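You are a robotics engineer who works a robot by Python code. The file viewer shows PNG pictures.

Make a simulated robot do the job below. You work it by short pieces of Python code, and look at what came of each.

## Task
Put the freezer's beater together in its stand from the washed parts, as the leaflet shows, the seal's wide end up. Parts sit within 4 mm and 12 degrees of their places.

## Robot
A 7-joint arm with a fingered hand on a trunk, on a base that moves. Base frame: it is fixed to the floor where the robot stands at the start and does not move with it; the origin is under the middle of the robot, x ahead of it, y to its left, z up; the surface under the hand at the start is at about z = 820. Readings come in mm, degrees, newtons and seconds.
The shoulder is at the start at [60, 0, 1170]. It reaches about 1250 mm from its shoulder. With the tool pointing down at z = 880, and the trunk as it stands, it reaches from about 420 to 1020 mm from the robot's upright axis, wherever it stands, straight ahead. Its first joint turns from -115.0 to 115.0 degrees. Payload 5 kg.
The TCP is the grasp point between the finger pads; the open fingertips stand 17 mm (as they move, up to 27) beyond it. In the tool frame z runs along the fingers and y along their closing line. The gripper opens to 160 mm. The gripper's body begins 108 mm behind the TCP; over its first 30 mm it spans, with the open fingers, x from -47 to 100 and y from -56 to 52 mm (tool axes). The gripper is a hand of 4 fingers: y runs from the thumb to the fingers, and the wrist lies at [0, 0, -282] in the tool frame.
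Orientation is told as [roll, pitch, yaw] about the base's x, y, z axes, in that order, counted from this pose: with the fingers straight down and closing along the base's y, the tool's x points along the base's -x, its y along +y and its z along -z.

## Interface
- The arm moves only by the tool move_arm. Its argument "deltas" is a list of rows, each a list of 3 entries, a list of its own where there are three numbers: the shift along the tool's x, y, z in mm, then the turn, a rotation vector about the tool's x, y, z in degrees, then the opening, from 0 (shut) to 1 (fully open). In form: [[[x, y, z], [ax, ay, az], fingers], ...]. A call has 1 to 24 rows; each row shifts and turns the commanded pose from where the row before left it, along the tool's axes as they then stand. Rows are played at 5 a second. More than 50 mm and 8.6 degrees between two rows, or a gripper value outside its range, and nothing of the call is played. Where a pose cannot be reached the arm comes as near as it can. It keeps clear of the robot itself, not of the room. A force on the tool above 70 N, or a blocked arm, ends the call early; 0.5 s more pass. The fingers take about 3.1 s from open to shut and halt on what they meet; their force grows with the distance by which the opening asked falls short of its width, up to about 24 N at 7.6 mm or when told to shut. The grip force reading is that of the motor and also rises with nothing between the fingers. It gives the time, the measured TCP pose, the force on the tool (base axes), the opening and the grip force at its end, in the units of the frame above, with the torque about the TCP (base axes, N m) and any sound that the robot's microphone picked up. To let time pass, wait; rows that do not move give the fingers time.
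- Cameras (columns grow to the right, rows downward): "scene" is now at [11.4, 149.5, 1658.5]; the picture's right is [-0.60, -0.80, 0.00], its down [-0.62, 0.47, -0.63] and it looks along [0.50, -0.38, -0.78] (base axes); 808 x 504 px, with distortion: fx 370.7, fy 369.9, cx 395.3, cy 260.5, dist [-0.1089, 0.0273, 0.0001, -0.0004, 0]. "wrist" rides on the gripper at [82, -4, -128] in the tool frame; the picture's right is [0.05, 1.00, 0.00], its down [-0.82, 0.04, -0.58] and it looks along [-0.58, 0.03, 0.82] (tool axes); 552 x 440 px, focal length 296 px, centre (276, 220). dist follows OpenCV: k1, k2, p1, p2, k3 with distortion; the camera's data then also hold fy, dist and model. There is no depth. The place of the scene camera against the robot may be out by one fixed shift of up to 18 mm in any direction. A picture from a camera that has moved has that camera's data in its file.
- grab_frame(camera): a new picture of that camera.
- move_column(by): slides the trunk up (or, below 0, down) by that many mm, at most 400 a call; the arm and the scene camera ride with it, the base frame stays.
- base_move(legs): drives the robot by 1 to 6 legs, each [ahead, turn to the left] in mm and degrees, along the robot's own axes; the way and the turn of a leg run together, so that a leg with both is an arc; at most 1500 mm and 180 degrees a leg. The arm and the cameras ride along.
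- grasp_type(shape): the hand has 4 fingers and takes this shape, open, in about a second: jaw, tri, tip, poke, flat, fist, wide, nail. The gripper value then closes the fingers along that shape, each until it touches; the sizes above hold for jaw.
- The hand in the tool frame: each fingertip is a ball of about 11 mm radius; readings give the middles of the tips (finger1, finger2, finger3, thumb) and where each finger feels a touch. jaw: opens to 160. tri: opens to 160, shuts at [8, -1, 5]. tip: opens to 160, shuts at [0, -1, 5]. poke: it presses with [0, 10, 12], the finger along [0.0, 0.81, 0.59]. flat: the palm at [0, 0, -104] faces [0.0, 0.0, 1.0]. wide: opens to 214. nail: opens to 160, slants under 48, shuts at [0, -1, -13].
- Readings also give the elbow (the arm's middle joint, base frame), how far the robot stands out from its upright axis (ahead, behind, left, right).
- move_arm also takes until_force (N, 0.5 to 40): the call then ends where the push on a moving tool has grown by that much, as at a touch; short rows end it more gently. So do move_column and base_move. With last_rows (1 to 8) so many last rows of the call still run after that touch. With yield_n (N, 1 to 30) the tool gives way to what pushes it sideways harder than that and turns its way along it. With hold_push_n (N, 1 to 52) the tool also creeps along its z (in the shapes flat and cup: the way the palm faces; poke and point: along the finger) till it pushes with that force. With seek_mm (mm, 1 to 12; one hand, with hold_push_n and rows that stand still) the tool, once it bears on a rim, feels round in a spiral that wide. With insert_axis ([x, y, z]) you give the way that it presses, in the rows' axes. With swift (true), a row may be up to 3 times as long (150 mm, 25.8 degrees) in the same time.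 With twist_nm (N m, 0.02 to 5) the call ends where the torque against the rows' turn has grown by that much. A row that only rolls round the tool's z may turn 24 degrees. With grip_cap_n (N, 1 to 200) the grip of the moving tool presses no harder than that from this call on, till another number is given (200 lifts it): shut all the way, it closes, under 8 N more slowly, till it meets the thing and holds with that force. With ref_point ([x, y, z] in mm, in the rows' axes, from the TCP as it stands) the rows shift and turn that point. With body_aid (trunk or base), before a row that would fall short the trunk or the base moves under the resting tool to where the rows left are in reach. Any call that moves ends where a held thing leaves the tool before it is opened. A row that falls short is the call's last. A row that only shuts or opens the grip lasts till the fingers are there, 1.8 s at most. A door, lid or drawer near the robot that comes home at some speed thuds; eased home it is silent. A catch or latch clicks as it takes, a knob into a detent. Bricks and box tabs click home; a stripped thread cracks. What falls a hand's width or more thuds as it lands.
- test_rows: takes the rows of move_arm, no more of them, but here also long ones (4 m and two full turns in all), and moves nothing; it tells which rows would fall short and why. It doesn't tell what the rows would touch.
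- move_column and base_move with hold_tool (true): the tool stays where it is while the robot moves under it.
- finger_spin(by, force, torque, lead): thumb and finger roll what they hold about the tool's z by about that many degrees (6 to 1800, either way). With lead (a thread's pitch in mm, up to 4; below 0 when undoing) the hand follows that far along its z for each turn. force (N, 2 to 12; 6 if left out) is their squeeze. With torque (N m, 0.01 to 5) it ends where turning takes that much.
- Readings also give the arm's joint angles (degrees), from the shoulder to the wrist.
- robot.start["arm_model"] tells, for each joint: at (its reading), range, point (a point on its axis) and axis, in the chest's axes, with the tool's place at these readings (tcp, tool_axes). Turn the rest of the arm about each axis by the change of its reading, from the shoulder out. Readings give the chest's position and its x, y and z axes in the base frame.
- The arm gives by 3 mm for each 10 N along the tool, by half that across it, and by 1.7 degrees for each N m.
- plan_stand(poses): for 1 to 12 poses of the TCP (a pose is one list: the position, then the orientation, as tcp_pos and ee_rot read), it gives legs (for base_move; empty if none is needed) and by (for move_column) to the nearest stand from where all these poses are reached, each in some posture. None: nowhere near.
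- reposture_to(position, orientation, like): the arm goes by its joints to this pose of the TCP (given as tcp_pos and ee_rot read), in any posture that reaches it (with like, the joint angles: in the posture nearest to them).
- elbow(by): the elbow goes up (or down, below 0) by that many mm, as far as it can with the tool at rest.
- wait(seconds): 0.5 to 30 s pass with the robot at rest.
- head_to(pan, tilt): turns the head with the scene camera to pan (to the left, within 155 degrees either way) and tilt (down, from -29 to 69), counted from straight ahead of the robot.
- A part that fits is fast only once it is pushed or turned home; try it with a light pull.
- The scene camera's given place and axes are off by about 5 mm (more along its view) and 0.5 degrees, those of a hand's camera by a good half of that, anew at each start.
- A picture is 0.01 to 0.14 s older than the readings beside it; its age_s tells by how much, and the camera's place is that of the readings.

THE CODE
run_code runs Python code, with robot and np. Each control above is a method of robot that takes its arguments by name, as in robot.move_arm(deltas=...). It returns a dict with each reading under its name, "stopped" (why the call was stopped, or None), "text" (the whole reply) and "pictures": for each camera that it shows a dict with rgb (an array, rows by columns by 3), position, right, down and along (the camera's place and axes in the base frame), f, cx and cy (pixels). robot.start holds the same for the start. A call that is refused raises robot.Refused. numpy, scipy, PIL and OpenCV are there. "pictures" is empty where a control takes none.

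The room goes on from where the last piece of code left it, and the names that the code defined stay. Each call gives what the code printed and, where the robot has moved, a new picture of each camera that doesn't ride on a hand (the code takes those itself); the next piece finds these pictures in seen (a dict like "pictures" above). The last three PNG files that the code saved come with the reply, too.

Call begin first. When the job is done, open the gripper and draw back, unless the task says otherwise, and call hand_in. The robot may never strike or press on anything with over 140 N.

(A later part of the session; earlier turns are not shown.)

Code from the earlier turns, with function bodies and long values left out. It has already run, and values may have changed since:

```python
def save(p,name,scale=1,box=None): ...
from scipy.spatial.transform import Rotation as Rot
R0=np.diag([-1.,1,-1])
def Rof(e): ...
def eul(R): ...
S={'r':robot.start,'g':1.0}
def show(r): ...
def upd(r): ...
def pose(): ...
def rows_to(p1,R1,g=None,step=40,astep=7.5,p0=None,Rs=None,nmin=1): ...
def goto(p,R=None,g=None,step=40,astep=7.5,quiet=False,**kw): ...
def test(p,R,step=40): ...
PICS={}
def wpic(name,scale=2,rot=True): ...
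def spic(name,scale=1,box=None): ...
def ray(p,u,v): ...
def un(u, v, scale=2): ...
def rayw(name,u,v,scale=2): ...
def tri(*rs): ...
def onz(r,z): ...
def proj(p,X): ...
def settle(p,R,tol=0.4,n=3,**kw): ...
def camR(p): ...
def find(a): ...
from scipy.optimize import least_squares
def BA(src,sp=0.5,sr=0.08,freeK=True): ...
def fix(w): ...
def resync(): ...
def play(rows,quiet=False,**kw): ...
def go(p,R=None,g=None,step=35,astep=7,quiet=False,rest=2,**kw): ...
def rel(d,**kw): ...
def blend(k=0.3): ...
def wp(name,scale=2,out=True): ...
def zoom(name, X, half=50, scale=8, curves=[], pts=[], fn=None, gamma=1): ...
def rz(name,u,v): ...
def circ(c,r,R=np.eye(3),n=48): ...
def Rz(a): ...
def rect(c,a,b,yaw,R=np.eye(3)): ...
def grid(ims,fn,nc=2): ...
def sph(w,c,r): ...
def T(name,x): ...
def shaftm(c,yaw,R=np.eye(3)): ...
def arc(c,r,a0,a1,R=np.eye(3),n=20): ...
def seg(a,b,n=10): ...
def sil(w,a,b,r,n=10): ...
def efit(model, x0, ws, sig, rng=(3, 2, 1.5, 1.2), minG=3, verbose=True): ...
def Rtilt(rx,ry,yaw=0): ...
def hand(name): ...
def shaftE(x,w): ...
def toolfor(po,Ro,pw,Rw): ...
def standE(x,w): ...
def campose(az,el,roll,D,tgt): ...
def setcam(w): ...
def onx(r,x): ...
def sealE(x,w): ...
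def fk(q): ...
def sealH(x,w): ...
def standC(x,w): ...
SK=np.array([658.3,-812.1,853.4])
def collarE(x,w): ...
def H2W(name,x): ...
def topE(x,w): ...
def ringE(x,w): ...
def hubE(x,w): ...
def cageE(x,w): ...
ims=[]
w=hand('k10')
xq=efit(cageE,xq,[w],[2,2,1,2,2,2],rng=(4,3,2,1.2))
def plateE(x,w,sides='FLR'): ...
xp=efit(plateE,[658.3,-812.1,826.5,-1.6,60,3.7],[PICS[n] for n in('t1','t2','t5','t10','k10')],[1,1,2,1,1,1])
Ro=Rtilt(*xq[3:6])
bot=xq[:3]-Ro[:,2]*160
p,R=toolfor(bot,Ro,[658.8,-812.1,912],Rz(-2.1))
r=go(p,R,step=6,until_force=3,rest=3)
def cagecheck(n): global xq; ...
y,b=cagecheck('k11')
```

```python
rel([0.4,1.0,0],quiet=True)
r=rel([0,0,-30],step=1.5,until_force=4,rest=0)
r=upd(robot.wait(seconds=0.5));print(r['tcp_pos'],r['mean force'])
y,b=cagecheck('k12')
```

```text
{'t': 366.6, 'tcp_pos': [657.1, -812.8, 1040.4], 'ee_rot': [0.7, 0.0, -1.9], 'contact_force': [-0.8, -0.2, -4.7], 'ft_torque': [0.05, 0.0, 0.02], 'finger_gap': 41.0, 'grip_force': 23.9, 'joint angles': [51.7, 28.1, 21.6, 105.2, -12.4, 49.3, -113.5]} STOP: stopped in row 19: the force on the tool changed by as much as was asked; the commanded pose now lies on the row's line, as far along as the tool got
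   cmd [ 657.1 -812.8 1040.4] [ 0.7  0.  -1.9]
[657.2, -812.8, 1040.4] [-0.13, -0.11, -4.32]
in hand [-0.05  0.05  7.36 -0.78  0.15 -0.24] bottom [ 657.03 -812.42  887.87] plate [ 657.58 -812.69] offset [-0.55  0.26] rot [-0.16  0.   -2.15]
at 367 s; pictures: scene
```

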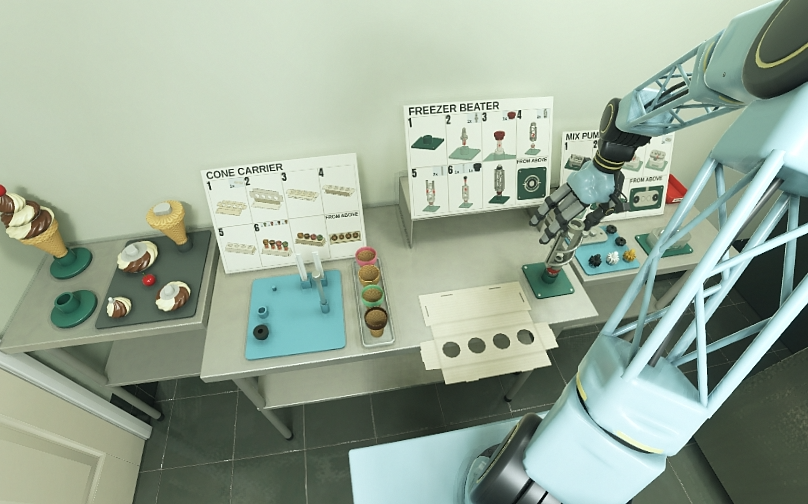

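```python
for i in range(6):
    r=rel([0,0,-0.8],rest=3,quiet=True); print(r['tcp_pos'],r['mean force'],S['cmd'][0].round(1))
    if r['mean force'][2]>4: break
y,b=cagecheck('k13')
```

```text
[657.4, -813.0, 1040.3] [0.0, 0.15, -3.2] [ 657.1 -812.8 1039.6]
[658.3, -810.6, 1040.2] [0.1, -0.01, -0.6] [ 657.1 -812.8 1038.8]
[658.5, -810.8, 1040.0] [0.07, -0.5, 1.99] [ 657.1 -812.8 1038. ]
[658.7, -811.0, 1040.0] [-0.16, 0.0, 3.09] [ 657.1 -812.8 1037.2]
[658.6, -811.2, 1039.7] [-0.03, -0.47, 4.76] [ 657.1 -812.8 1036.4]
in hand [-0.07  0.08  7.98 -0.74  0.23 -0.62] bottom [ 657.3  -811.47  887.42] plate [ 657.77 -811.76] offset [-0.48  0.29] rot [-0.11  0.1  -2.52]
at 372 s; pictures: scene
```

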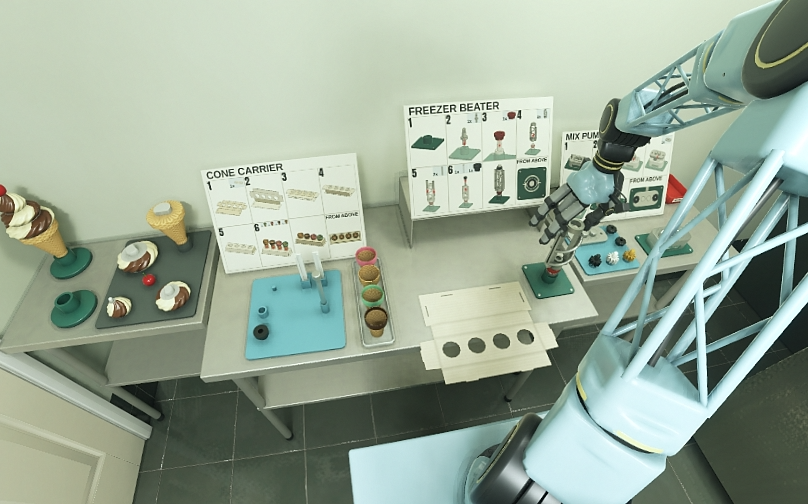

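```python
r=rel([0,0,2],rest=3);print(r['mean force'])
play([[[0,0,0],[0,0,0],g] for g in (0.25,0.27,0.3,0.35,0.45,0.45)],quiet=True)
upd(robot.wait(seconds=1))
y,b=cagecheck('k14')
rel([0,0,45],step=15,quiet=True);blend(0.4);wp('k15',out=False)
xw=efit(cageE,[658.5,-812,1047.5,0,0,-2.3],[PICS['k14'],PICS['k15']],[2,2,1,2,2,2],rng=(4,3,2,1.2))
grid([zoom(n,[658.5,-812,990],(60,90),6,cageE(xw,0)) for n in('k14','k15')],'z.png')
```

```text
{'t': 372.4, 'tcp_pos': [658.6, -811.3, 1040.0], 'ee_rot': [0.6, 0.0, -1.9], 'contact_force': [-0.3, 0.5, 1.3], 'ft_torque': [-0.01, -0.01, 0.01], 'finger_gap': 41.2, 'grip_force': 23.7, 'joint angles': [51.6, 28.1, 21.6, 105.2, -12.4, 49.2, -113.5]} STOP: None
   cmd [ 657.1 -812.8 1038.4] [ 0.7  0.  -1.9]
[0.22, 0.08, 1.0]
in hand [-0.25 -0.02  7.51 -0.71  0.19 -0.04] bottom [ 657.49 -811.94  887.34] plate [ 657.91 -812.09] offset [-0.42  0.14] rot [-0.03  0.07 -1.9 ]
fit [ 6.58380e+02 -8.12060e+02  1.04642e+03 -1.10000e-01  3.00000e-02
 -1.93000e+00] sd [0.1  0.05 0.16 0.04 0.05 0.15] rms px 0.52 used 264 / 300
at 378 s; pictures: scene, z.png
```

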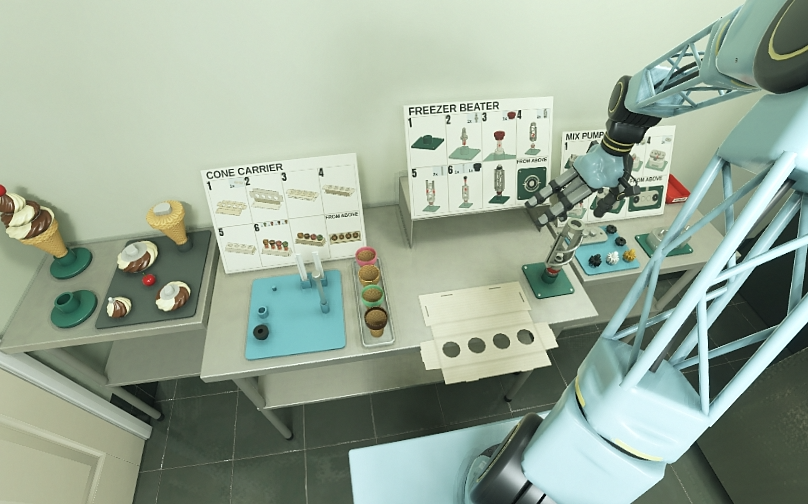

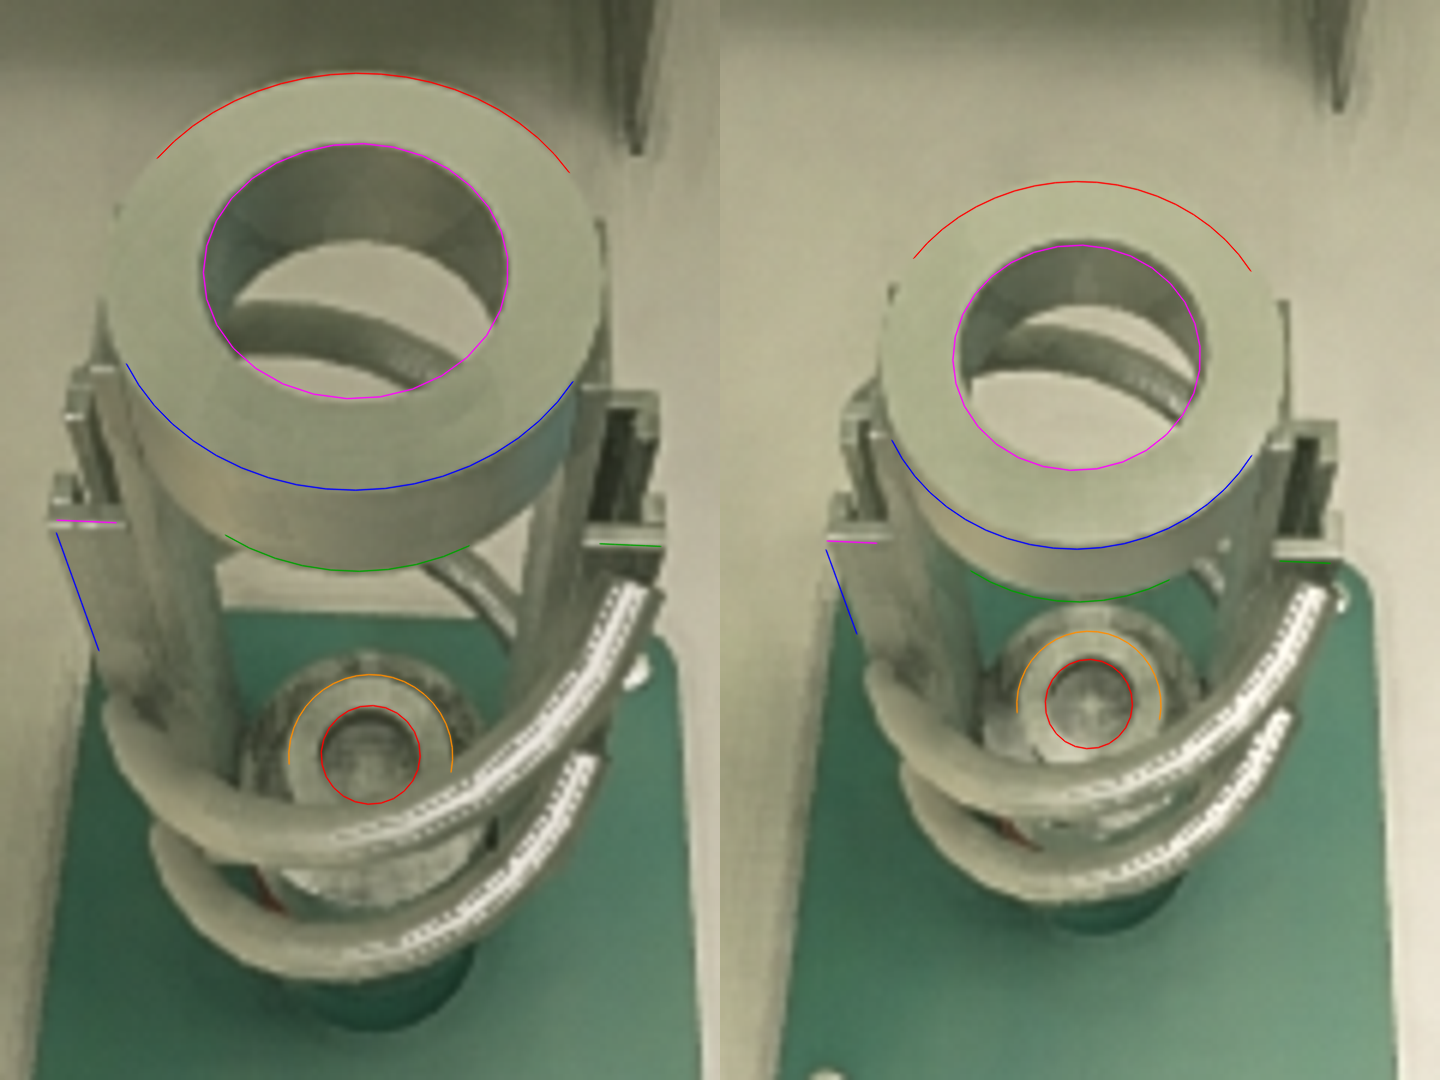

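```python
CW=np.array([658.3,-812.0,1047.0])
go([660,-812,1090],[0,0,0],g=1,quiet=True)
go([672,-838,1075],[0,25,0],quiet=True,astep=5);blend(0.3);wp('k16',out=False)
go([672,-786,1075],[0,25,0],quiet=True,astep=5,step=20);blend(0.3);wp('k17',out=False)
go([600,-790,1090],[0,0,-20],quiet=True,astep=5,step=20)
go([575,-780,1000],[0,-20,-20],quiet=True,astep=5,step=20)
go([600,-790,915],[0,-35,-20],astep=4,step=15,until_force=4);blend(0.3);wp('k18')
def slotm(c,yaw,side):
    R=Rz(yaw);L=lambda v:np.array(c)+R@(np.array(v,float)*[1,side,1])
    return np.array([L(v+[-35]) for v in ([8.8,22],[8.8,30.5],[3,30.5],[3,28.2],[6.6,28.2],[6.6,22],[-6.6,22],[-6.6,28.2],[-3,28.2],[-3,30.5],[-8.8,30.5],[-8.8,22])])
ims=[]
for n,s in(('k16',-1),('k17',1)):
    y=efit(cageE,xw,[PICS[n]],[2,2,.3,.01,.01,.01],verbose=False)
    ims+=[zoom(n,CW+[0,26*s,-35],(22,25),16),zoom(n,CW+[0,26*s,-35],(22,25),16,[slotm(y[:3],-2,s),circ(y[:3],21.3)])]
grid(ims,'z.png')
```

```text
{'t': 390.1, 'tcp_pos': [602.4, -786.8, 913.8], 'ee_rot': [0.0, -34.8, -20.1], 'contact_force': [0.2, -0.2, -0.2], 'ft_torque': [0.0, -0.01, -0.02], 'finger_gap': 159.1, 'grip_force': 0.1, 'joint angles': [67.8, 32.4, 28.5, 138.4, -2.7, -19.0, -115.7]} STOP: None
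   cmd [ 600. -790.  915.] [ -0. -35. -20.]
at 390 s; pictures: scene, k18.png, z.png
```

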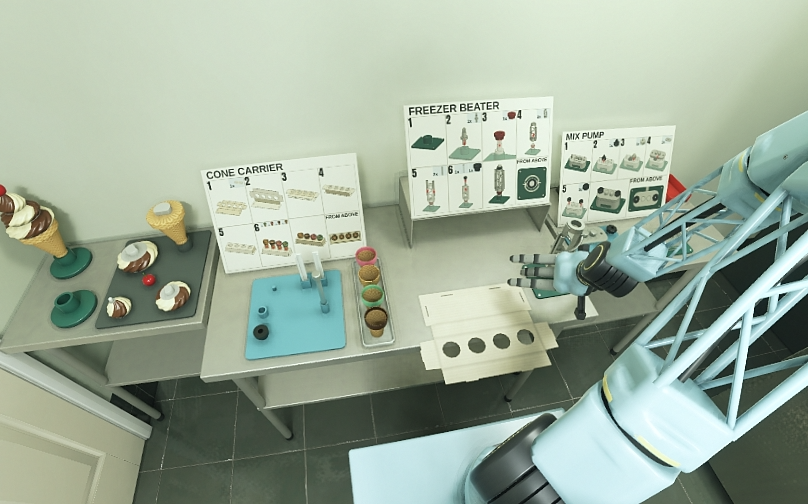

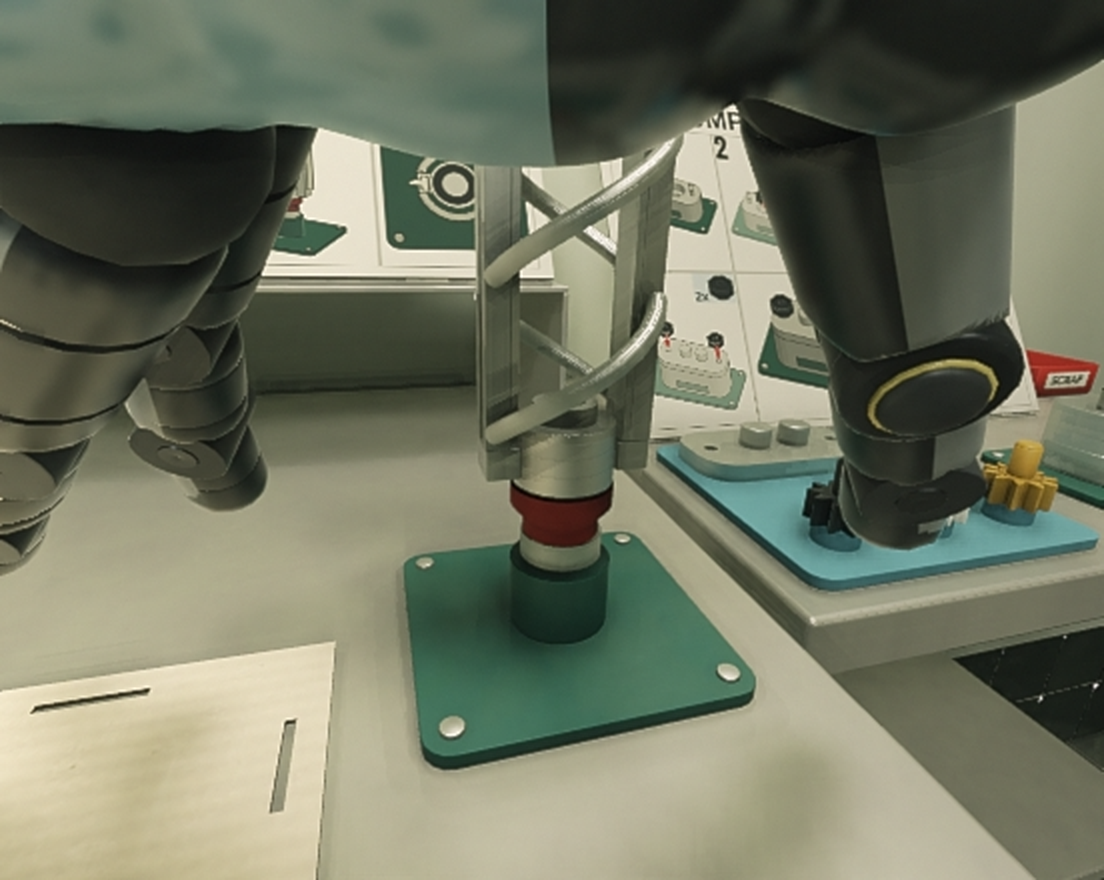

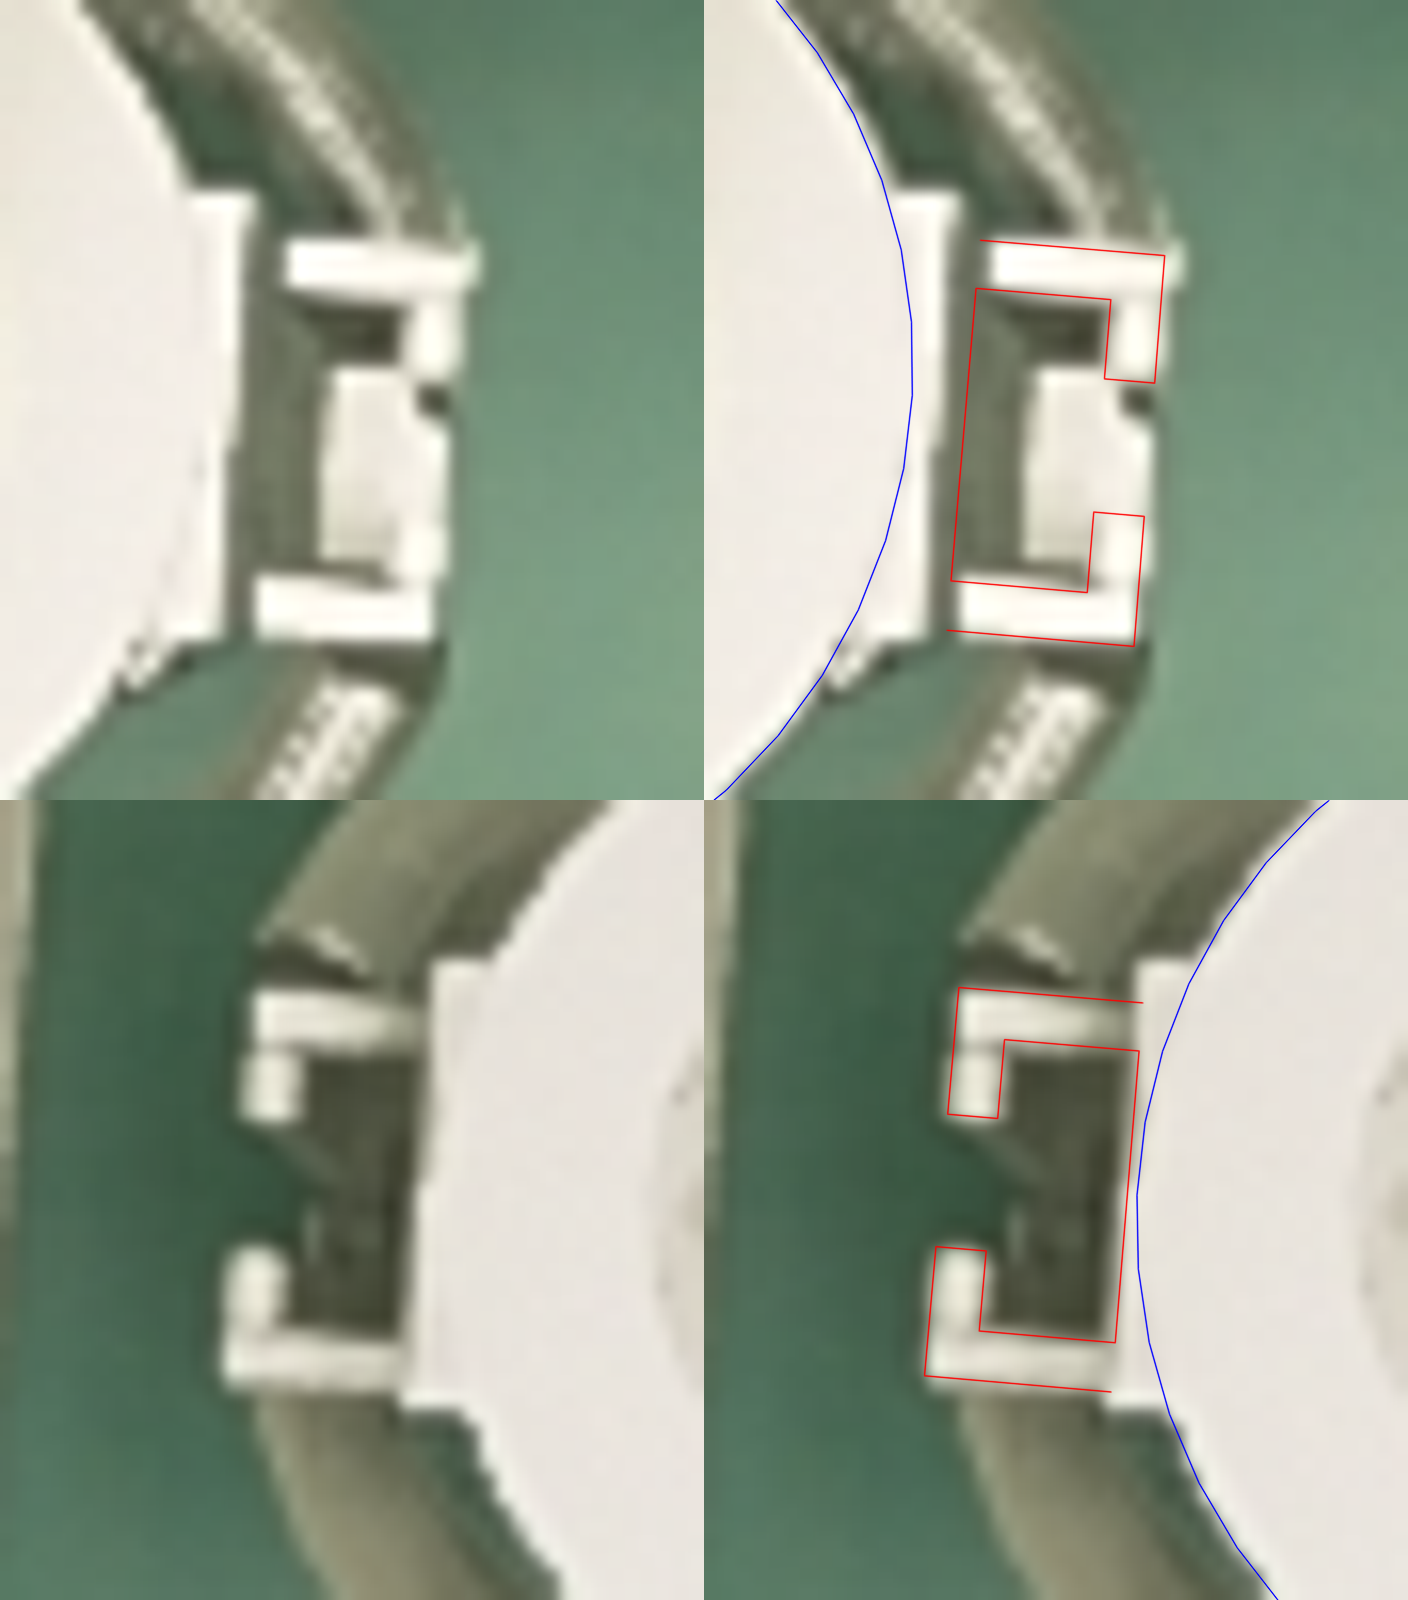

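```python
go([575,-780,1000],[0,-20,-20],quiet=True,astep=4,step=20)
r=go([600,-770,1120],[0,0,-20],astep=5,step=20)
go([720,-300,1120],[0,0,-60],g=0.4,quiet=True);blend()
go([765,-140,1060],[0,0,-90],quiet=True);blend()
r=go([765,-150,1000],step=15);blend(0.4);wp('b3')
go([765,-185,992],[0,25,-90],step=15,astep=5,quiet=True);blend(0.4);wp('b4',out=False)
go([765,-140,992],[0,25,-90],step=15,astep=5,quiet=True);blend(0.4);wp('b5',out=False)
go([765,-150,1010],[0,0,-90],step=15,astep=5,quiet=True);blend(0.4)
grid([zoom('b4',[765,-170,958],(30,40),12),zoom('b5',[770,-130,958],(30,40),12)],'z.png')
zoom('b3',[765,-150,920],(45,70),9,fn='z2.png');
```

```text
{'t': 393.4, 'tcp_pos': [599.4, -769.8, 1119.8], 'ee_rot': [-0.2, -0.1, -19.8], 'contact_force': [-0.3, 0.0, 0.0], 'ft_torque': [-0.01, -0.03, 0.01], 'finger_gap': 159.1, 'grip_force': 0.0, 'joint angles': [50.1, 14.9, 18.0, 112.5, -5.9, 53.1, -100.6]} STOP: None
   cmd [ 600. -770. 1120.] [  0.   0. -20.]
{'t': 399.9, 'tcp_pos': [766.3, -148.6, 998.7], 'ee_rot': [0.0, -0.1, -90.0], 'contact_force': [0.4, 0.4, -0.9], 'ft_torque': [0.03, 0.01, 0.0], 'finger_gap': 64.5, 'grip_force': 0.0, 'joint angles': [-13.0, 35.5, 18.5, 98.1, -14.3, 48.8, 36.7]} STOP: None
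   cmd [ 765. -150. 1000.] [ -0.   -0.1 -90.1]
at 405 s; pictures: scene, b3.png, z.png, z2.png
```

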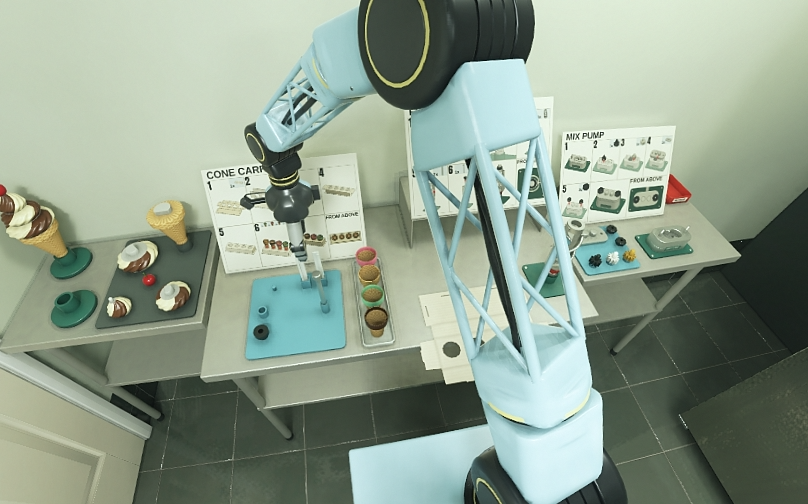

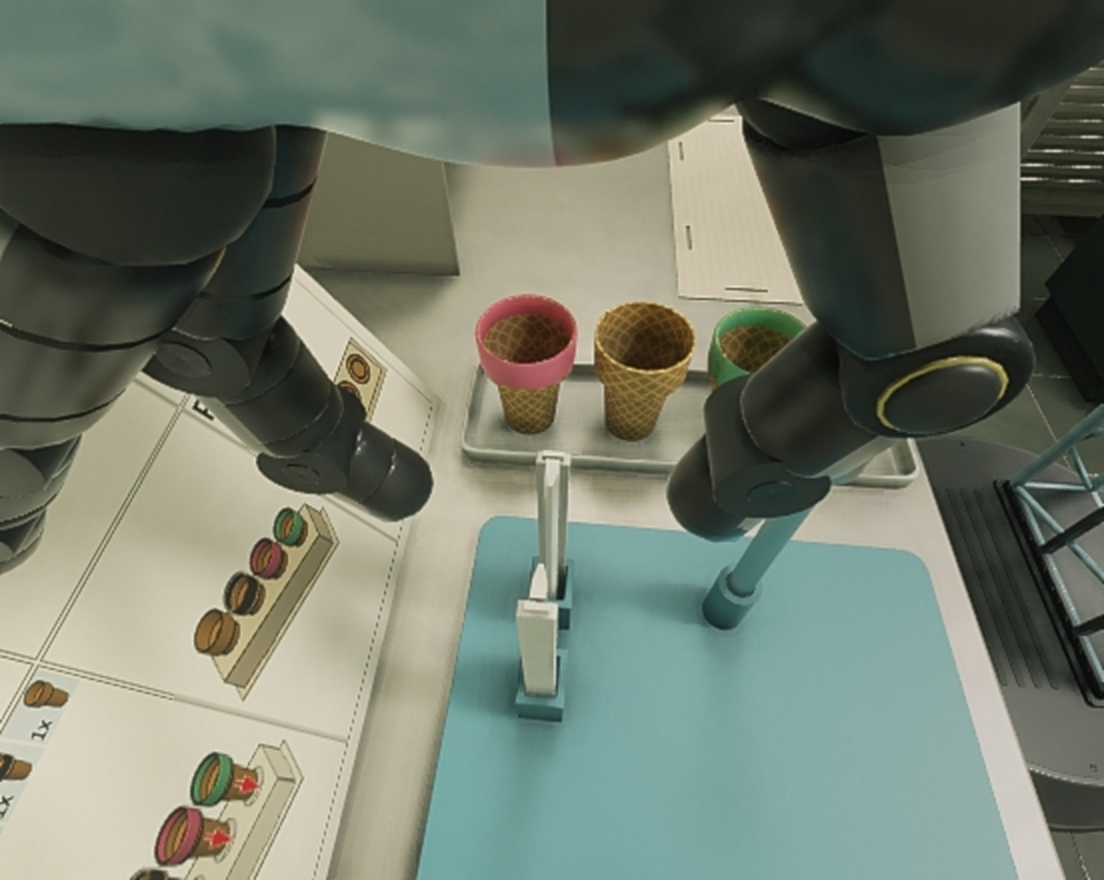

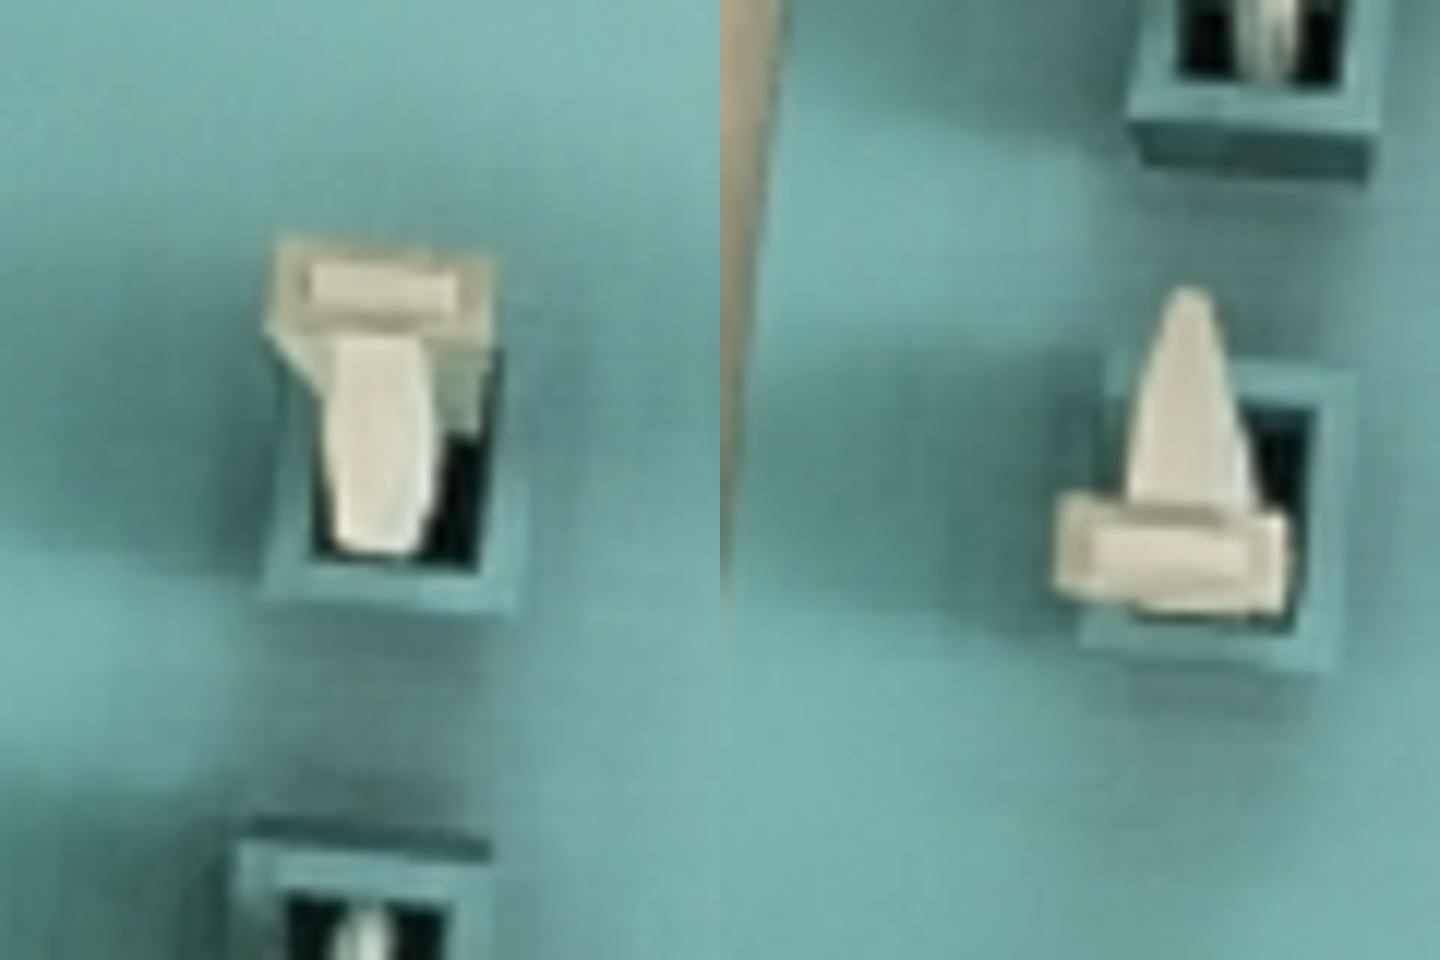

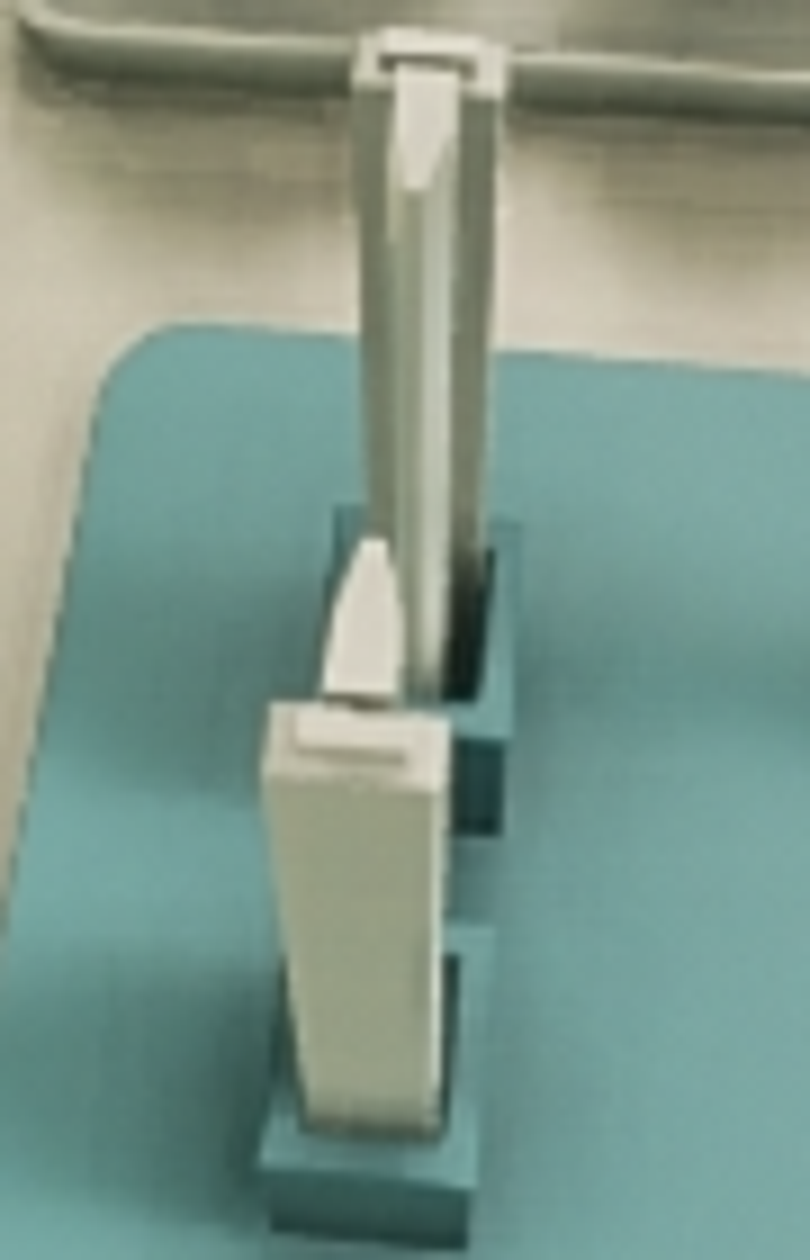

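```python
zoom('b4',[765,-170,958],(30,40),12);zoom('b5',[770,-130,958],(30,40),12);zoom('b3',[765,-150,920],(45,70),9)
zoom('b1',[765,-150,900],(60,70),7);zoom('b2',[765,-150,900],(60,70),7)
print('B corner +x fin side',tri(rz('b4',266,328),rz('b3',352,88),rz('b1',686,303),rz('b2',1512-840,482)))
print('B corner -x fin side',tri(rz('b4',493,344),rz('b3',500,98),rz('b1',686,412),rz('b2',1505-840,600)))
print('B fin tip',tri(rz('b3',413,189),rz('b1',578,333),rz('b2',1402-840,525)))
print('A corner +x back',tri(rz('b5',1055-720,595),rz('b3',262,778),rz('b1',165,256),rz('b2',1004-840,434)))
print('A corner -x back',tri(rz('b5',1283-720,612),rz('b3',445,790),rz('b1',146,362),rz('b2',993-840,552)))
print('A fin tip',tri(rz('b5',1188-720,287),rz('b3',375,538),rz('b1',307,308),rz('b2',1143-840,508)))
print('A top',tri(rz('b5',1168-720,552),rz('b3',352,731),rz('b2',1018-840,495)))
print('B top',tri(rz('b4',385,288),rz('b3',428,43),rz('b2',1540-840,545)))
```

```text
B corner +x fin side (array([ 770.3, -178.5,  957.7]), [0.4, 1.2, 1.6, 0.5])
B corner -x fin side (array([ 758.3, -178.1,  958.1]), [0.1, 1.3, 1.4, 0.3])
B fin tip (array([ 765. , -167. ,  961.6]), [1.4, 1.7, 1.1])
A corner +x back (array([ 772.4, -123.6,  958. ]), [1.1, 1.3, 1.7, 1.4])
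A corner -x back (array([ 760.2, -123.3,  959. ]), [1.0, 1.2, 1.6, 1.1])
A fin tip (array([ 765.7, -139.5,  962. ]), [1.2, 1.1, 1.6, 1.1])
A top (array([ 766.7, -126.2,  963.3]), [1.4, 0.5, 0.9])
B top (array([ 764.7, -180.7,  963.3]), [0.5, 0.3, 0.3])
at 405 s; pictures: none, as the robot has not moved
```

```python
def bladeE(x,w,L1=95):
    # origin: flange centre at its upper shoulder; local y: towards the fin.  seen from the fin side
    c=np.array(x[:3]);R=Rtilt(x[3],x[4],x[5]);L=lambda v:c+R@np.array(v,float)
    return [seg(L([6,2.5,-3]),L([6,2.5,-L1]),24),seg(L([-6,2.5,-3]),L([-6,2.5,-L1]),24),seg(L([-3.5,-1.2,4.5]),L([3.5,-1.2,4.5]),6),
            seg(L([3,2.5,0]),L([5.5,2.5,0]),3),seg(L([-3,2.5,0]),L([-5.5,2.5,0]),3),seg(L([2.3,3,3]),L([2.3,8,3]),4),seg(L([-2.3,3,3]),L([-2.3,8,3]),4)]
def bladeM(x,Lb=126):
    c=np.array(x[:3]);R=Rtilt(x[3],x[4],x[5]);L=lambda v:c+R@np.array(v,float)
    fin=[[2.3,2.5],[2.3,9],[0.7,14],[-0.7,14],[-2.3,9],[-2.3,2.5]]
    return [rect(c,12,5,0,R),rect(L([0,0,4.5]),8,2.4,0,R),np.array([L(f+[3]) for f in fin]),rect(L([0,0,-Lb]),12,5,0,R),np.array([L(f+[-Lb-3]) for f in fin])]
go([764.4,-180.8,1000],[0,0,-90],g=0.2,quiet=True,step=20,rest=3);blend(0.3)
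go([764.4,-180.8,975],step=8,until_force=2.5);wp('b6',out=False)
xb=efit(bladeE,[764.4,-180.8,958.5,0,0,0],[PICS['b6']],[2,2,.3,.5,.5,3],rng=(4,3,2,1.2))
print(xb[:3]-PICS['b6']['T'][0])
grid([zoom('b6',[764.4,-180.8,925],(35,65),9),zoom('b6',[764.4,-180.8,925],(35,65),9,bladeM(xb)[:3]+bladeE(xb,0)[:2])],'z.png')
```

```text
{'t': 407.7, 'tcp_pos': [765.2, -181.6, 974.2], 'ee_rot': [-0.1, -0.1, -89.8], 'contact_force': [0.4, 0.6, 0.2], 'ft_torque': [-0.01, 0.01, -0.03], 'finger_gap': 32.5, 'grip_force': 0.0, 'joint angles': [-11.8, 35.8, 16.4, 100.9, -13.5, 45.3, 33.4]} STOP: None
   cmd [ 764.4 -180.8  975. ] [ -0.   -0.  -89.9]
fit [ 7.6492e+02 -1.8237e+02  9.5861e+02 -1.5130e+01 -0.0000e+00  4.5000e-01] sd [0.09 0.2  0.32 0.43 0.09 1.06] rms px 1.12 used 56 / 68
[  0.42148121  -1.30740904 -15.69593423]
at 408 s; pictures: scene, z.png
```

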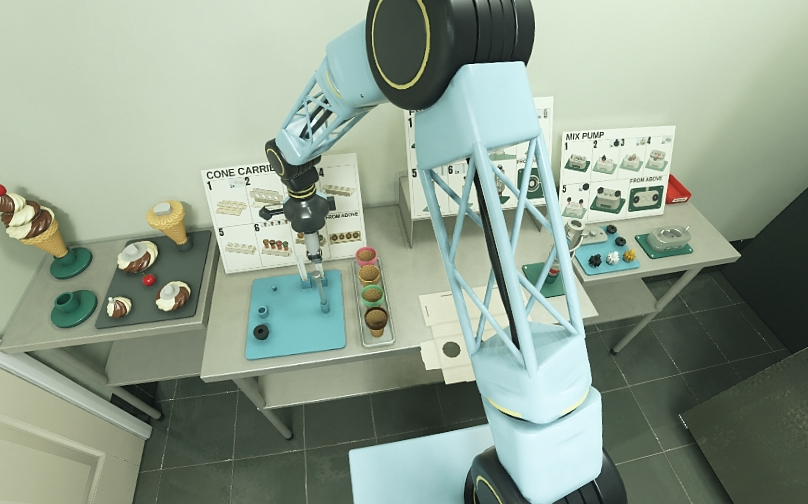

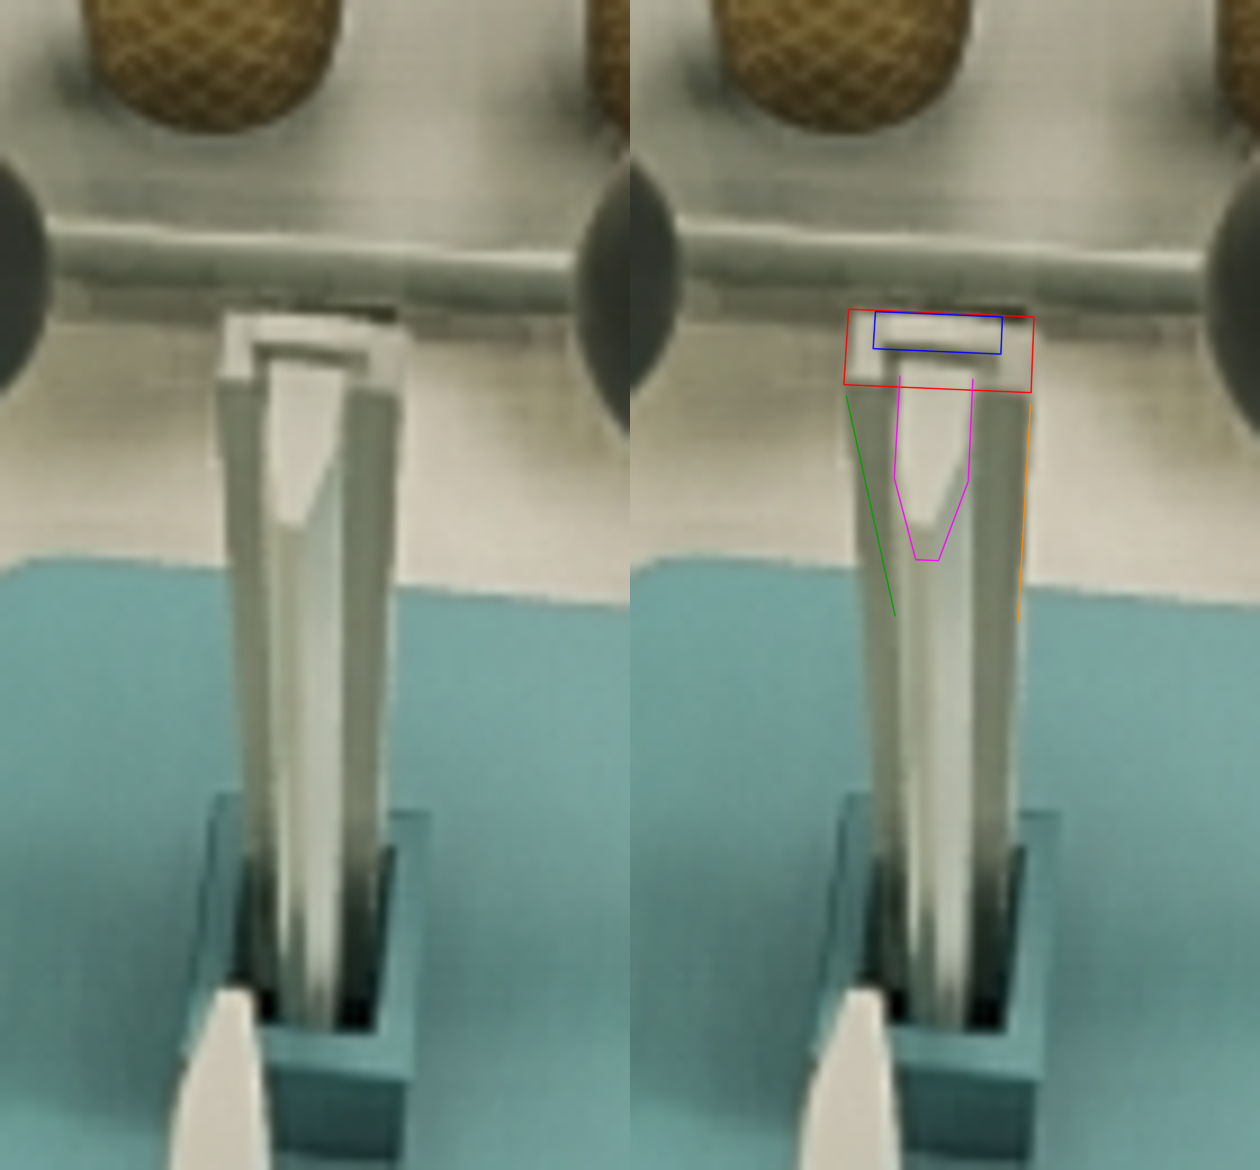

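```python
go([764.4,-170,1030],step=20,quiet=True)
go([764.4,-150,1030],[0,0,0],g=1,quiet=True)
go([790,-150,1010],[0,-30,0],quiet=True,astep=5,step=15)
print(test([800,-140,985],[0,-30,0]))
go([795,-140,985],[0,-30,0],astep=5,step=8,until_force=3);blend(0.3);wp('b7',out=False)
go([790,-150,1030],[0,-15,0],quiet=True,astep=5,step=15)
grid([zoom('b7',[765,-175,955],(28,28),14),zoom('b7',[766,-131,955],(28,28),14)][::-1],'z.png')
```

```text
every row is in reach
fingertips at the last pose, as now bent (base frame): [[766.0, -16.0, 984.0], [803.0, -50.0, 980.0], [819.0, -19.0, 1012.0], [802.0, -234.0, 983.0]]
{'t': 415.6, 'tcp_pos': [794.9, -139.9, 985.3], 'ee_rot': [0.1, -30.1, -0.1], 'contact_force': [0.2, 0.3, 0.2], 'ft_torque': [0.01, 0.0, 0.0], 'finger_gap': 159.6, 'grip_force': 0.1, 'joint angles': [-21.9, 30.9, 12.3, 114.3, -69.7, 22.1, 3.1]} STOP: None
   cmd [ 795. -140.  985.] [ -0. -30.   0.]
at 417 s; pictures: scene, z.png
```

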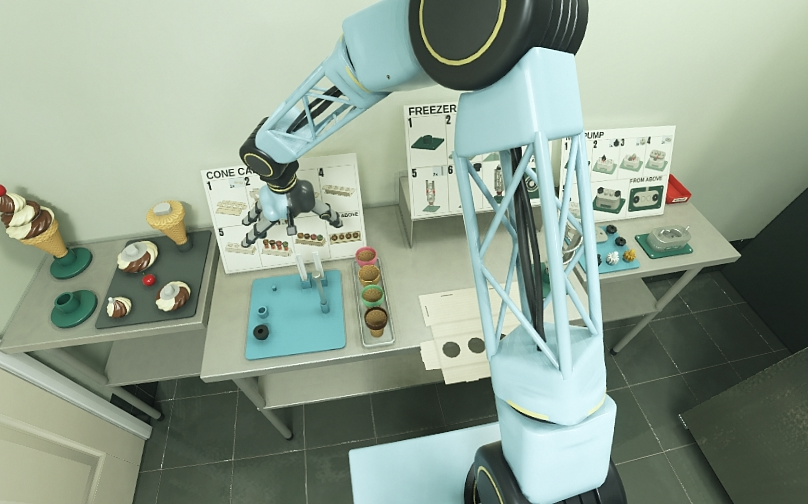

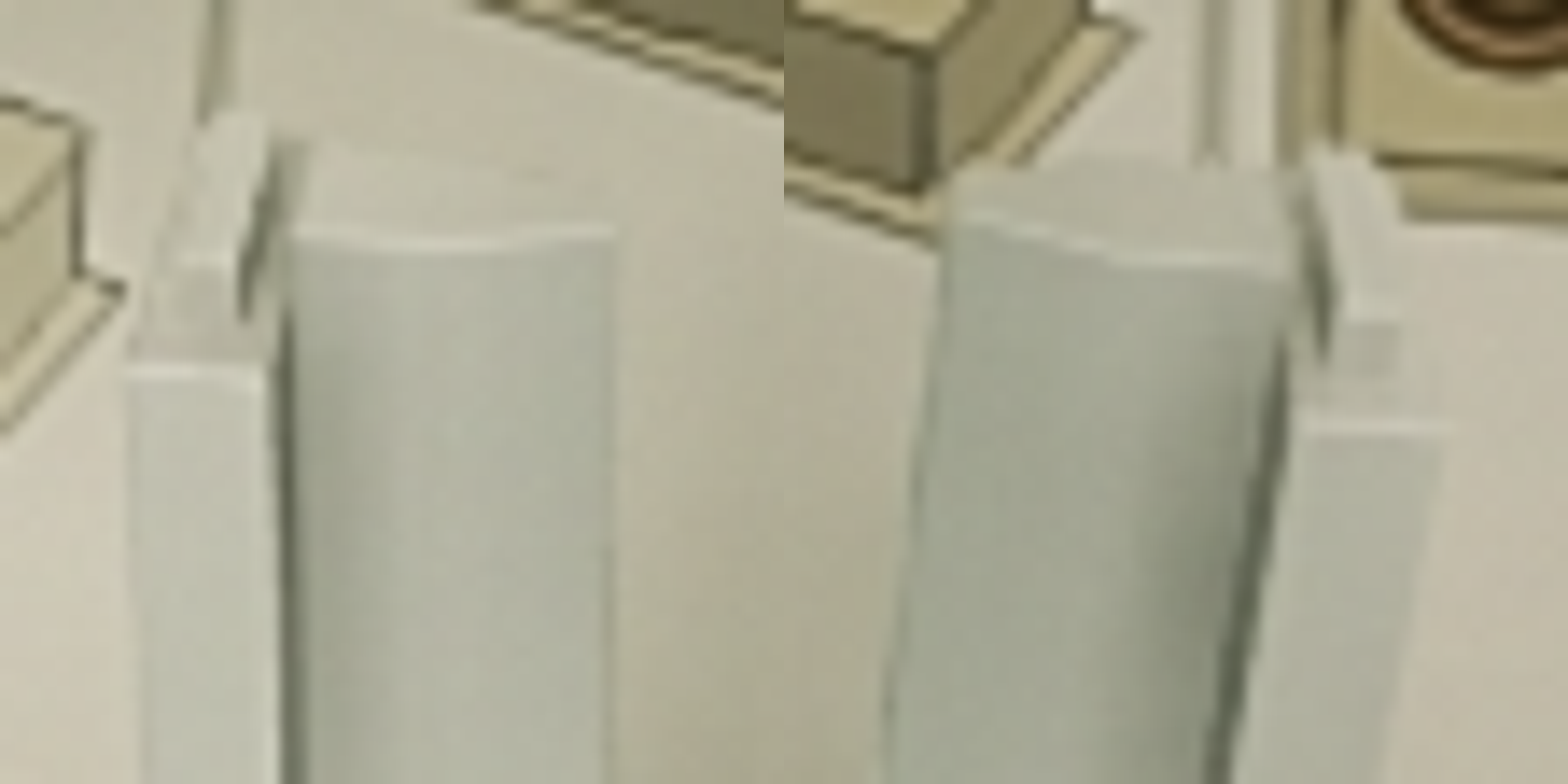

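```python
def rzz(name,X,half,scale,u,v):
    zoom(name,X,half,scale);x0,y0,s=PICS[name]['zoom'];return (551-((u+.5)/s-.5+x0),439-((v+.5)/s-.5+y0))
Z={'b1':([765,-150,900],(60,70),7),'b2':([765,-150,900],(60,70),7),'b3':([765,-150,920],(45,70),9),'b4':([765,-170,958],(30,40),12),'b5':([770,-130,958],(30,40),12),'b6':([764.4,-180.8,925],(35,65),9),'b7A':([766,-131,955],(28,28),14),'b7B':([765,-175,955],(28,28),14)}
# keys: sx (world x sign), 'f' fin side / 'b' back ; tip
ob=[('B','b4','+f',266,328),('B','b4','-f',493,344),('B','b4','+b',277,238),('B','b4','-b',500,254),('B','b4','T',385,288),
('B','b3','+f',352,88),('B','b3','-f',500,98),('B','b3','tip',413,189),('B','b3','T',428,42),
('B','b6','+f',216,379),('B','b6','-f',402,392),('B','b6','tip',292,526),('B','b6','T',312,332),
('B','b1','-f',686,412),('B','b1','-b',731,414),('B','b1','+b',733,303),('B','b1','tip',578,333),
('B','b2','-f',665,600),('B','b2','-b',714,602),('B','b2','+b',720,484),('B','b2','tip',562,525),
('B','b7B','-f',1296-784,428),('B','b7B','-b',1447-784,433),('B','b7B','tip',953-784,200),('B','b7B','T',1357-784,237),
('A','b5','+b',335,595),('A','b5','-b',563,612),('A','b5','+f',341,494),('A','b5','-f',568,510),('A','b5','tip',468,287),('A','b5','T',448,552),
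('A','b3','+b',262,778),('A','b3','-b',445,790),('A','b3','+f',270,703),('A','b3','-f',450,716),('A','b3','tip',375,538),('A','b3','T',352,731),
('A','b1','+b',165,256),('A','b1','-b',146,362),('A','b1','-f',190,364),('A','b1','tip',307,308),
('A','b2','+b',164,434),('A','b2','-b',153,552),('A','b2','-f',200,555),('A','b2','tip',303,508),
('A','b7A','-b',125,376),('A','b7A','-f',270,382),('A','b7A','tip',617,215),('A','b7A','T',222,188)]
O=[(b,n[:2],k,rzz(n[:2],*Z[n],u,v)) for b,n,k,u,v in ob];vs=sorted(set(o[1] for o in O))
def res(x):
    W,t,vf,h=x[:4];out=[]
    for b,n,k,uv in O:
        c=x[4:8] if b=='B' else x[8:12];s=1 if b=='B' else -1
        P={'+f':[W/2,s*t/2,0],'-f':[-W/2,s*t/2,0],'+b':[W/2,-s*t/2,0],'-b':[-W/2,-s*t/2,0],'tip':[0,s*vf,h],'T':[0,0,h]}[k]
        i=12+3*vs.index(n)
        out+=list((proj(PICS[n],c[:3]+Rz(c[3])@P+x[i:i+3])[0]-uv)/0.3)
    return np.r_[out,x[12:]/0.5]
s=least_squares(res,np.r_[12,5,13,3,764.4,-180.8,958.5,0,766,-126,958.5,0,np.zeros(3*len(vs))],loss='soft_l1')
print(s.x[:12].round(2),np.sqrt(np.mean(s.fun**2)));print(dict(zip(vs,s.x[12:].reshape(-1,3).round(1).tolist())))
```

```text
[  11.9     4.94   13.46    2.91  764.33 -180.54  960.37   -2.24  766.44
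 -125.89  960.62   -1.58] 0.9146882680414926
{'b1': [-2.1, 0.7, -0.1], 'b2': [0.8, 0.1, 0.1], 'b3': [0.6, -0.3, -0.1], 'b4': [-0.0, 0.1, 0.0], 'b5': [-1.1, -0.8, 0.1], 'b6': [0.2, -0.6, 0.2], 'b7': [-0.1, 0.7, -0.1]}
at 417 s; pictures: none, as the robot has not moved
```

```python
def bladeM(x,Lb=129.5):
    c=np.array(x[:3]);R=Rtilt(x[3],x[4],x[5]);L=lambda v:c+R@np.array(v,float)
    fin=[[2.4,2.5],[2.4,8],[0.7,13.5],[-0.7,13.5],[-2.4,8],[-2.4,2.5]]
    return [rect(c,12,5,0,R),rect(L([0,0,3]),8,2,0,R),np.array([L(f+[3]) for f in fin]),rect(L([0,0,-Lb]),12,5,0,R),np.array([L(f+[-Lb-3]) for f in fin])]
def bladeE(x,w,L0=25,L1=80):
    c=np.array(x[:3]);R=Rtilt(x[3],x[4],x[5]);L=lambda v:c+R@np.array(v,float)
    return [seg(L([6,2.5,-L0]),L([6,2.5,-L1]),16),seg(L([-6,2.5,-L0]),L([-6,2.5,-L1]),16),seg(L([-5,-2.5,0]),L([5,-2.5,0]),6),
            seg(L([3.4,2.5,0]),L([5.2,2.5,0]),4),seg(L([-3.4,2.5,0]),L([-5.2,2.5,0]),4),seg(L([2.4,4,3]),L([2.4,7.5,3]),4),seg(L([-2.4,4,3]),L([-2.4,7.5,3]),4)]
go([764.4,-165,1040],[0,0,0],g=0.2,quiet=True,step=15)
go([764.4,-180.6,1030],[0,0,-92],quiet=True,rest=3);blend(0.3)
go([764.4,-180.6,975],step=15,quiet=True);blend(0.3)
go([764.5,-180.6,954],step=6,until_force=2.5);wp('b8',out=False)
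w=hand('b8');xb=efit(bladeE,[0,0,6.5,0,0,90],[w],[2,2,.3,.2,.2,2],rng=(2.5,1.5,1.2))
grid([zoom('b8H',[0,0,-30],(35,65),9),zoom('b8H',[0,0,-30],(35,65),9,bladeM(xb)[:3]+bladeE(xb,0)[:2],[[0,0,-5]])],'z.png')
```

```text
{'t': 425.4, 'tcp_pos': [765.8, -180.8, 955.5], 'ee_rot': [-0.1, 0.0, -92.0], 'contact_force': [0.1, -0.3, 0.1], 'ft_torque': [-0.04, 0.02, 0.0], 'finger_gap': 32.6, 'grip_force': 0.0, 'joint angles': [-12.8, 37.2, 15.1, 101.2, -13.3, 43.4, 35.5]} STOP: None
   cmd [ 764.5 -180.6  954. ] [ -0.1   0.  -92. ]
fit [ 0.56 -0.21  5.75  0.2  -0.99 90.99] sd [0.58 0.09 0.91 0.09 0.78 0.74] rms px 0.35 used 54 / 54
at 425 s; pictures: scene, z.png
```

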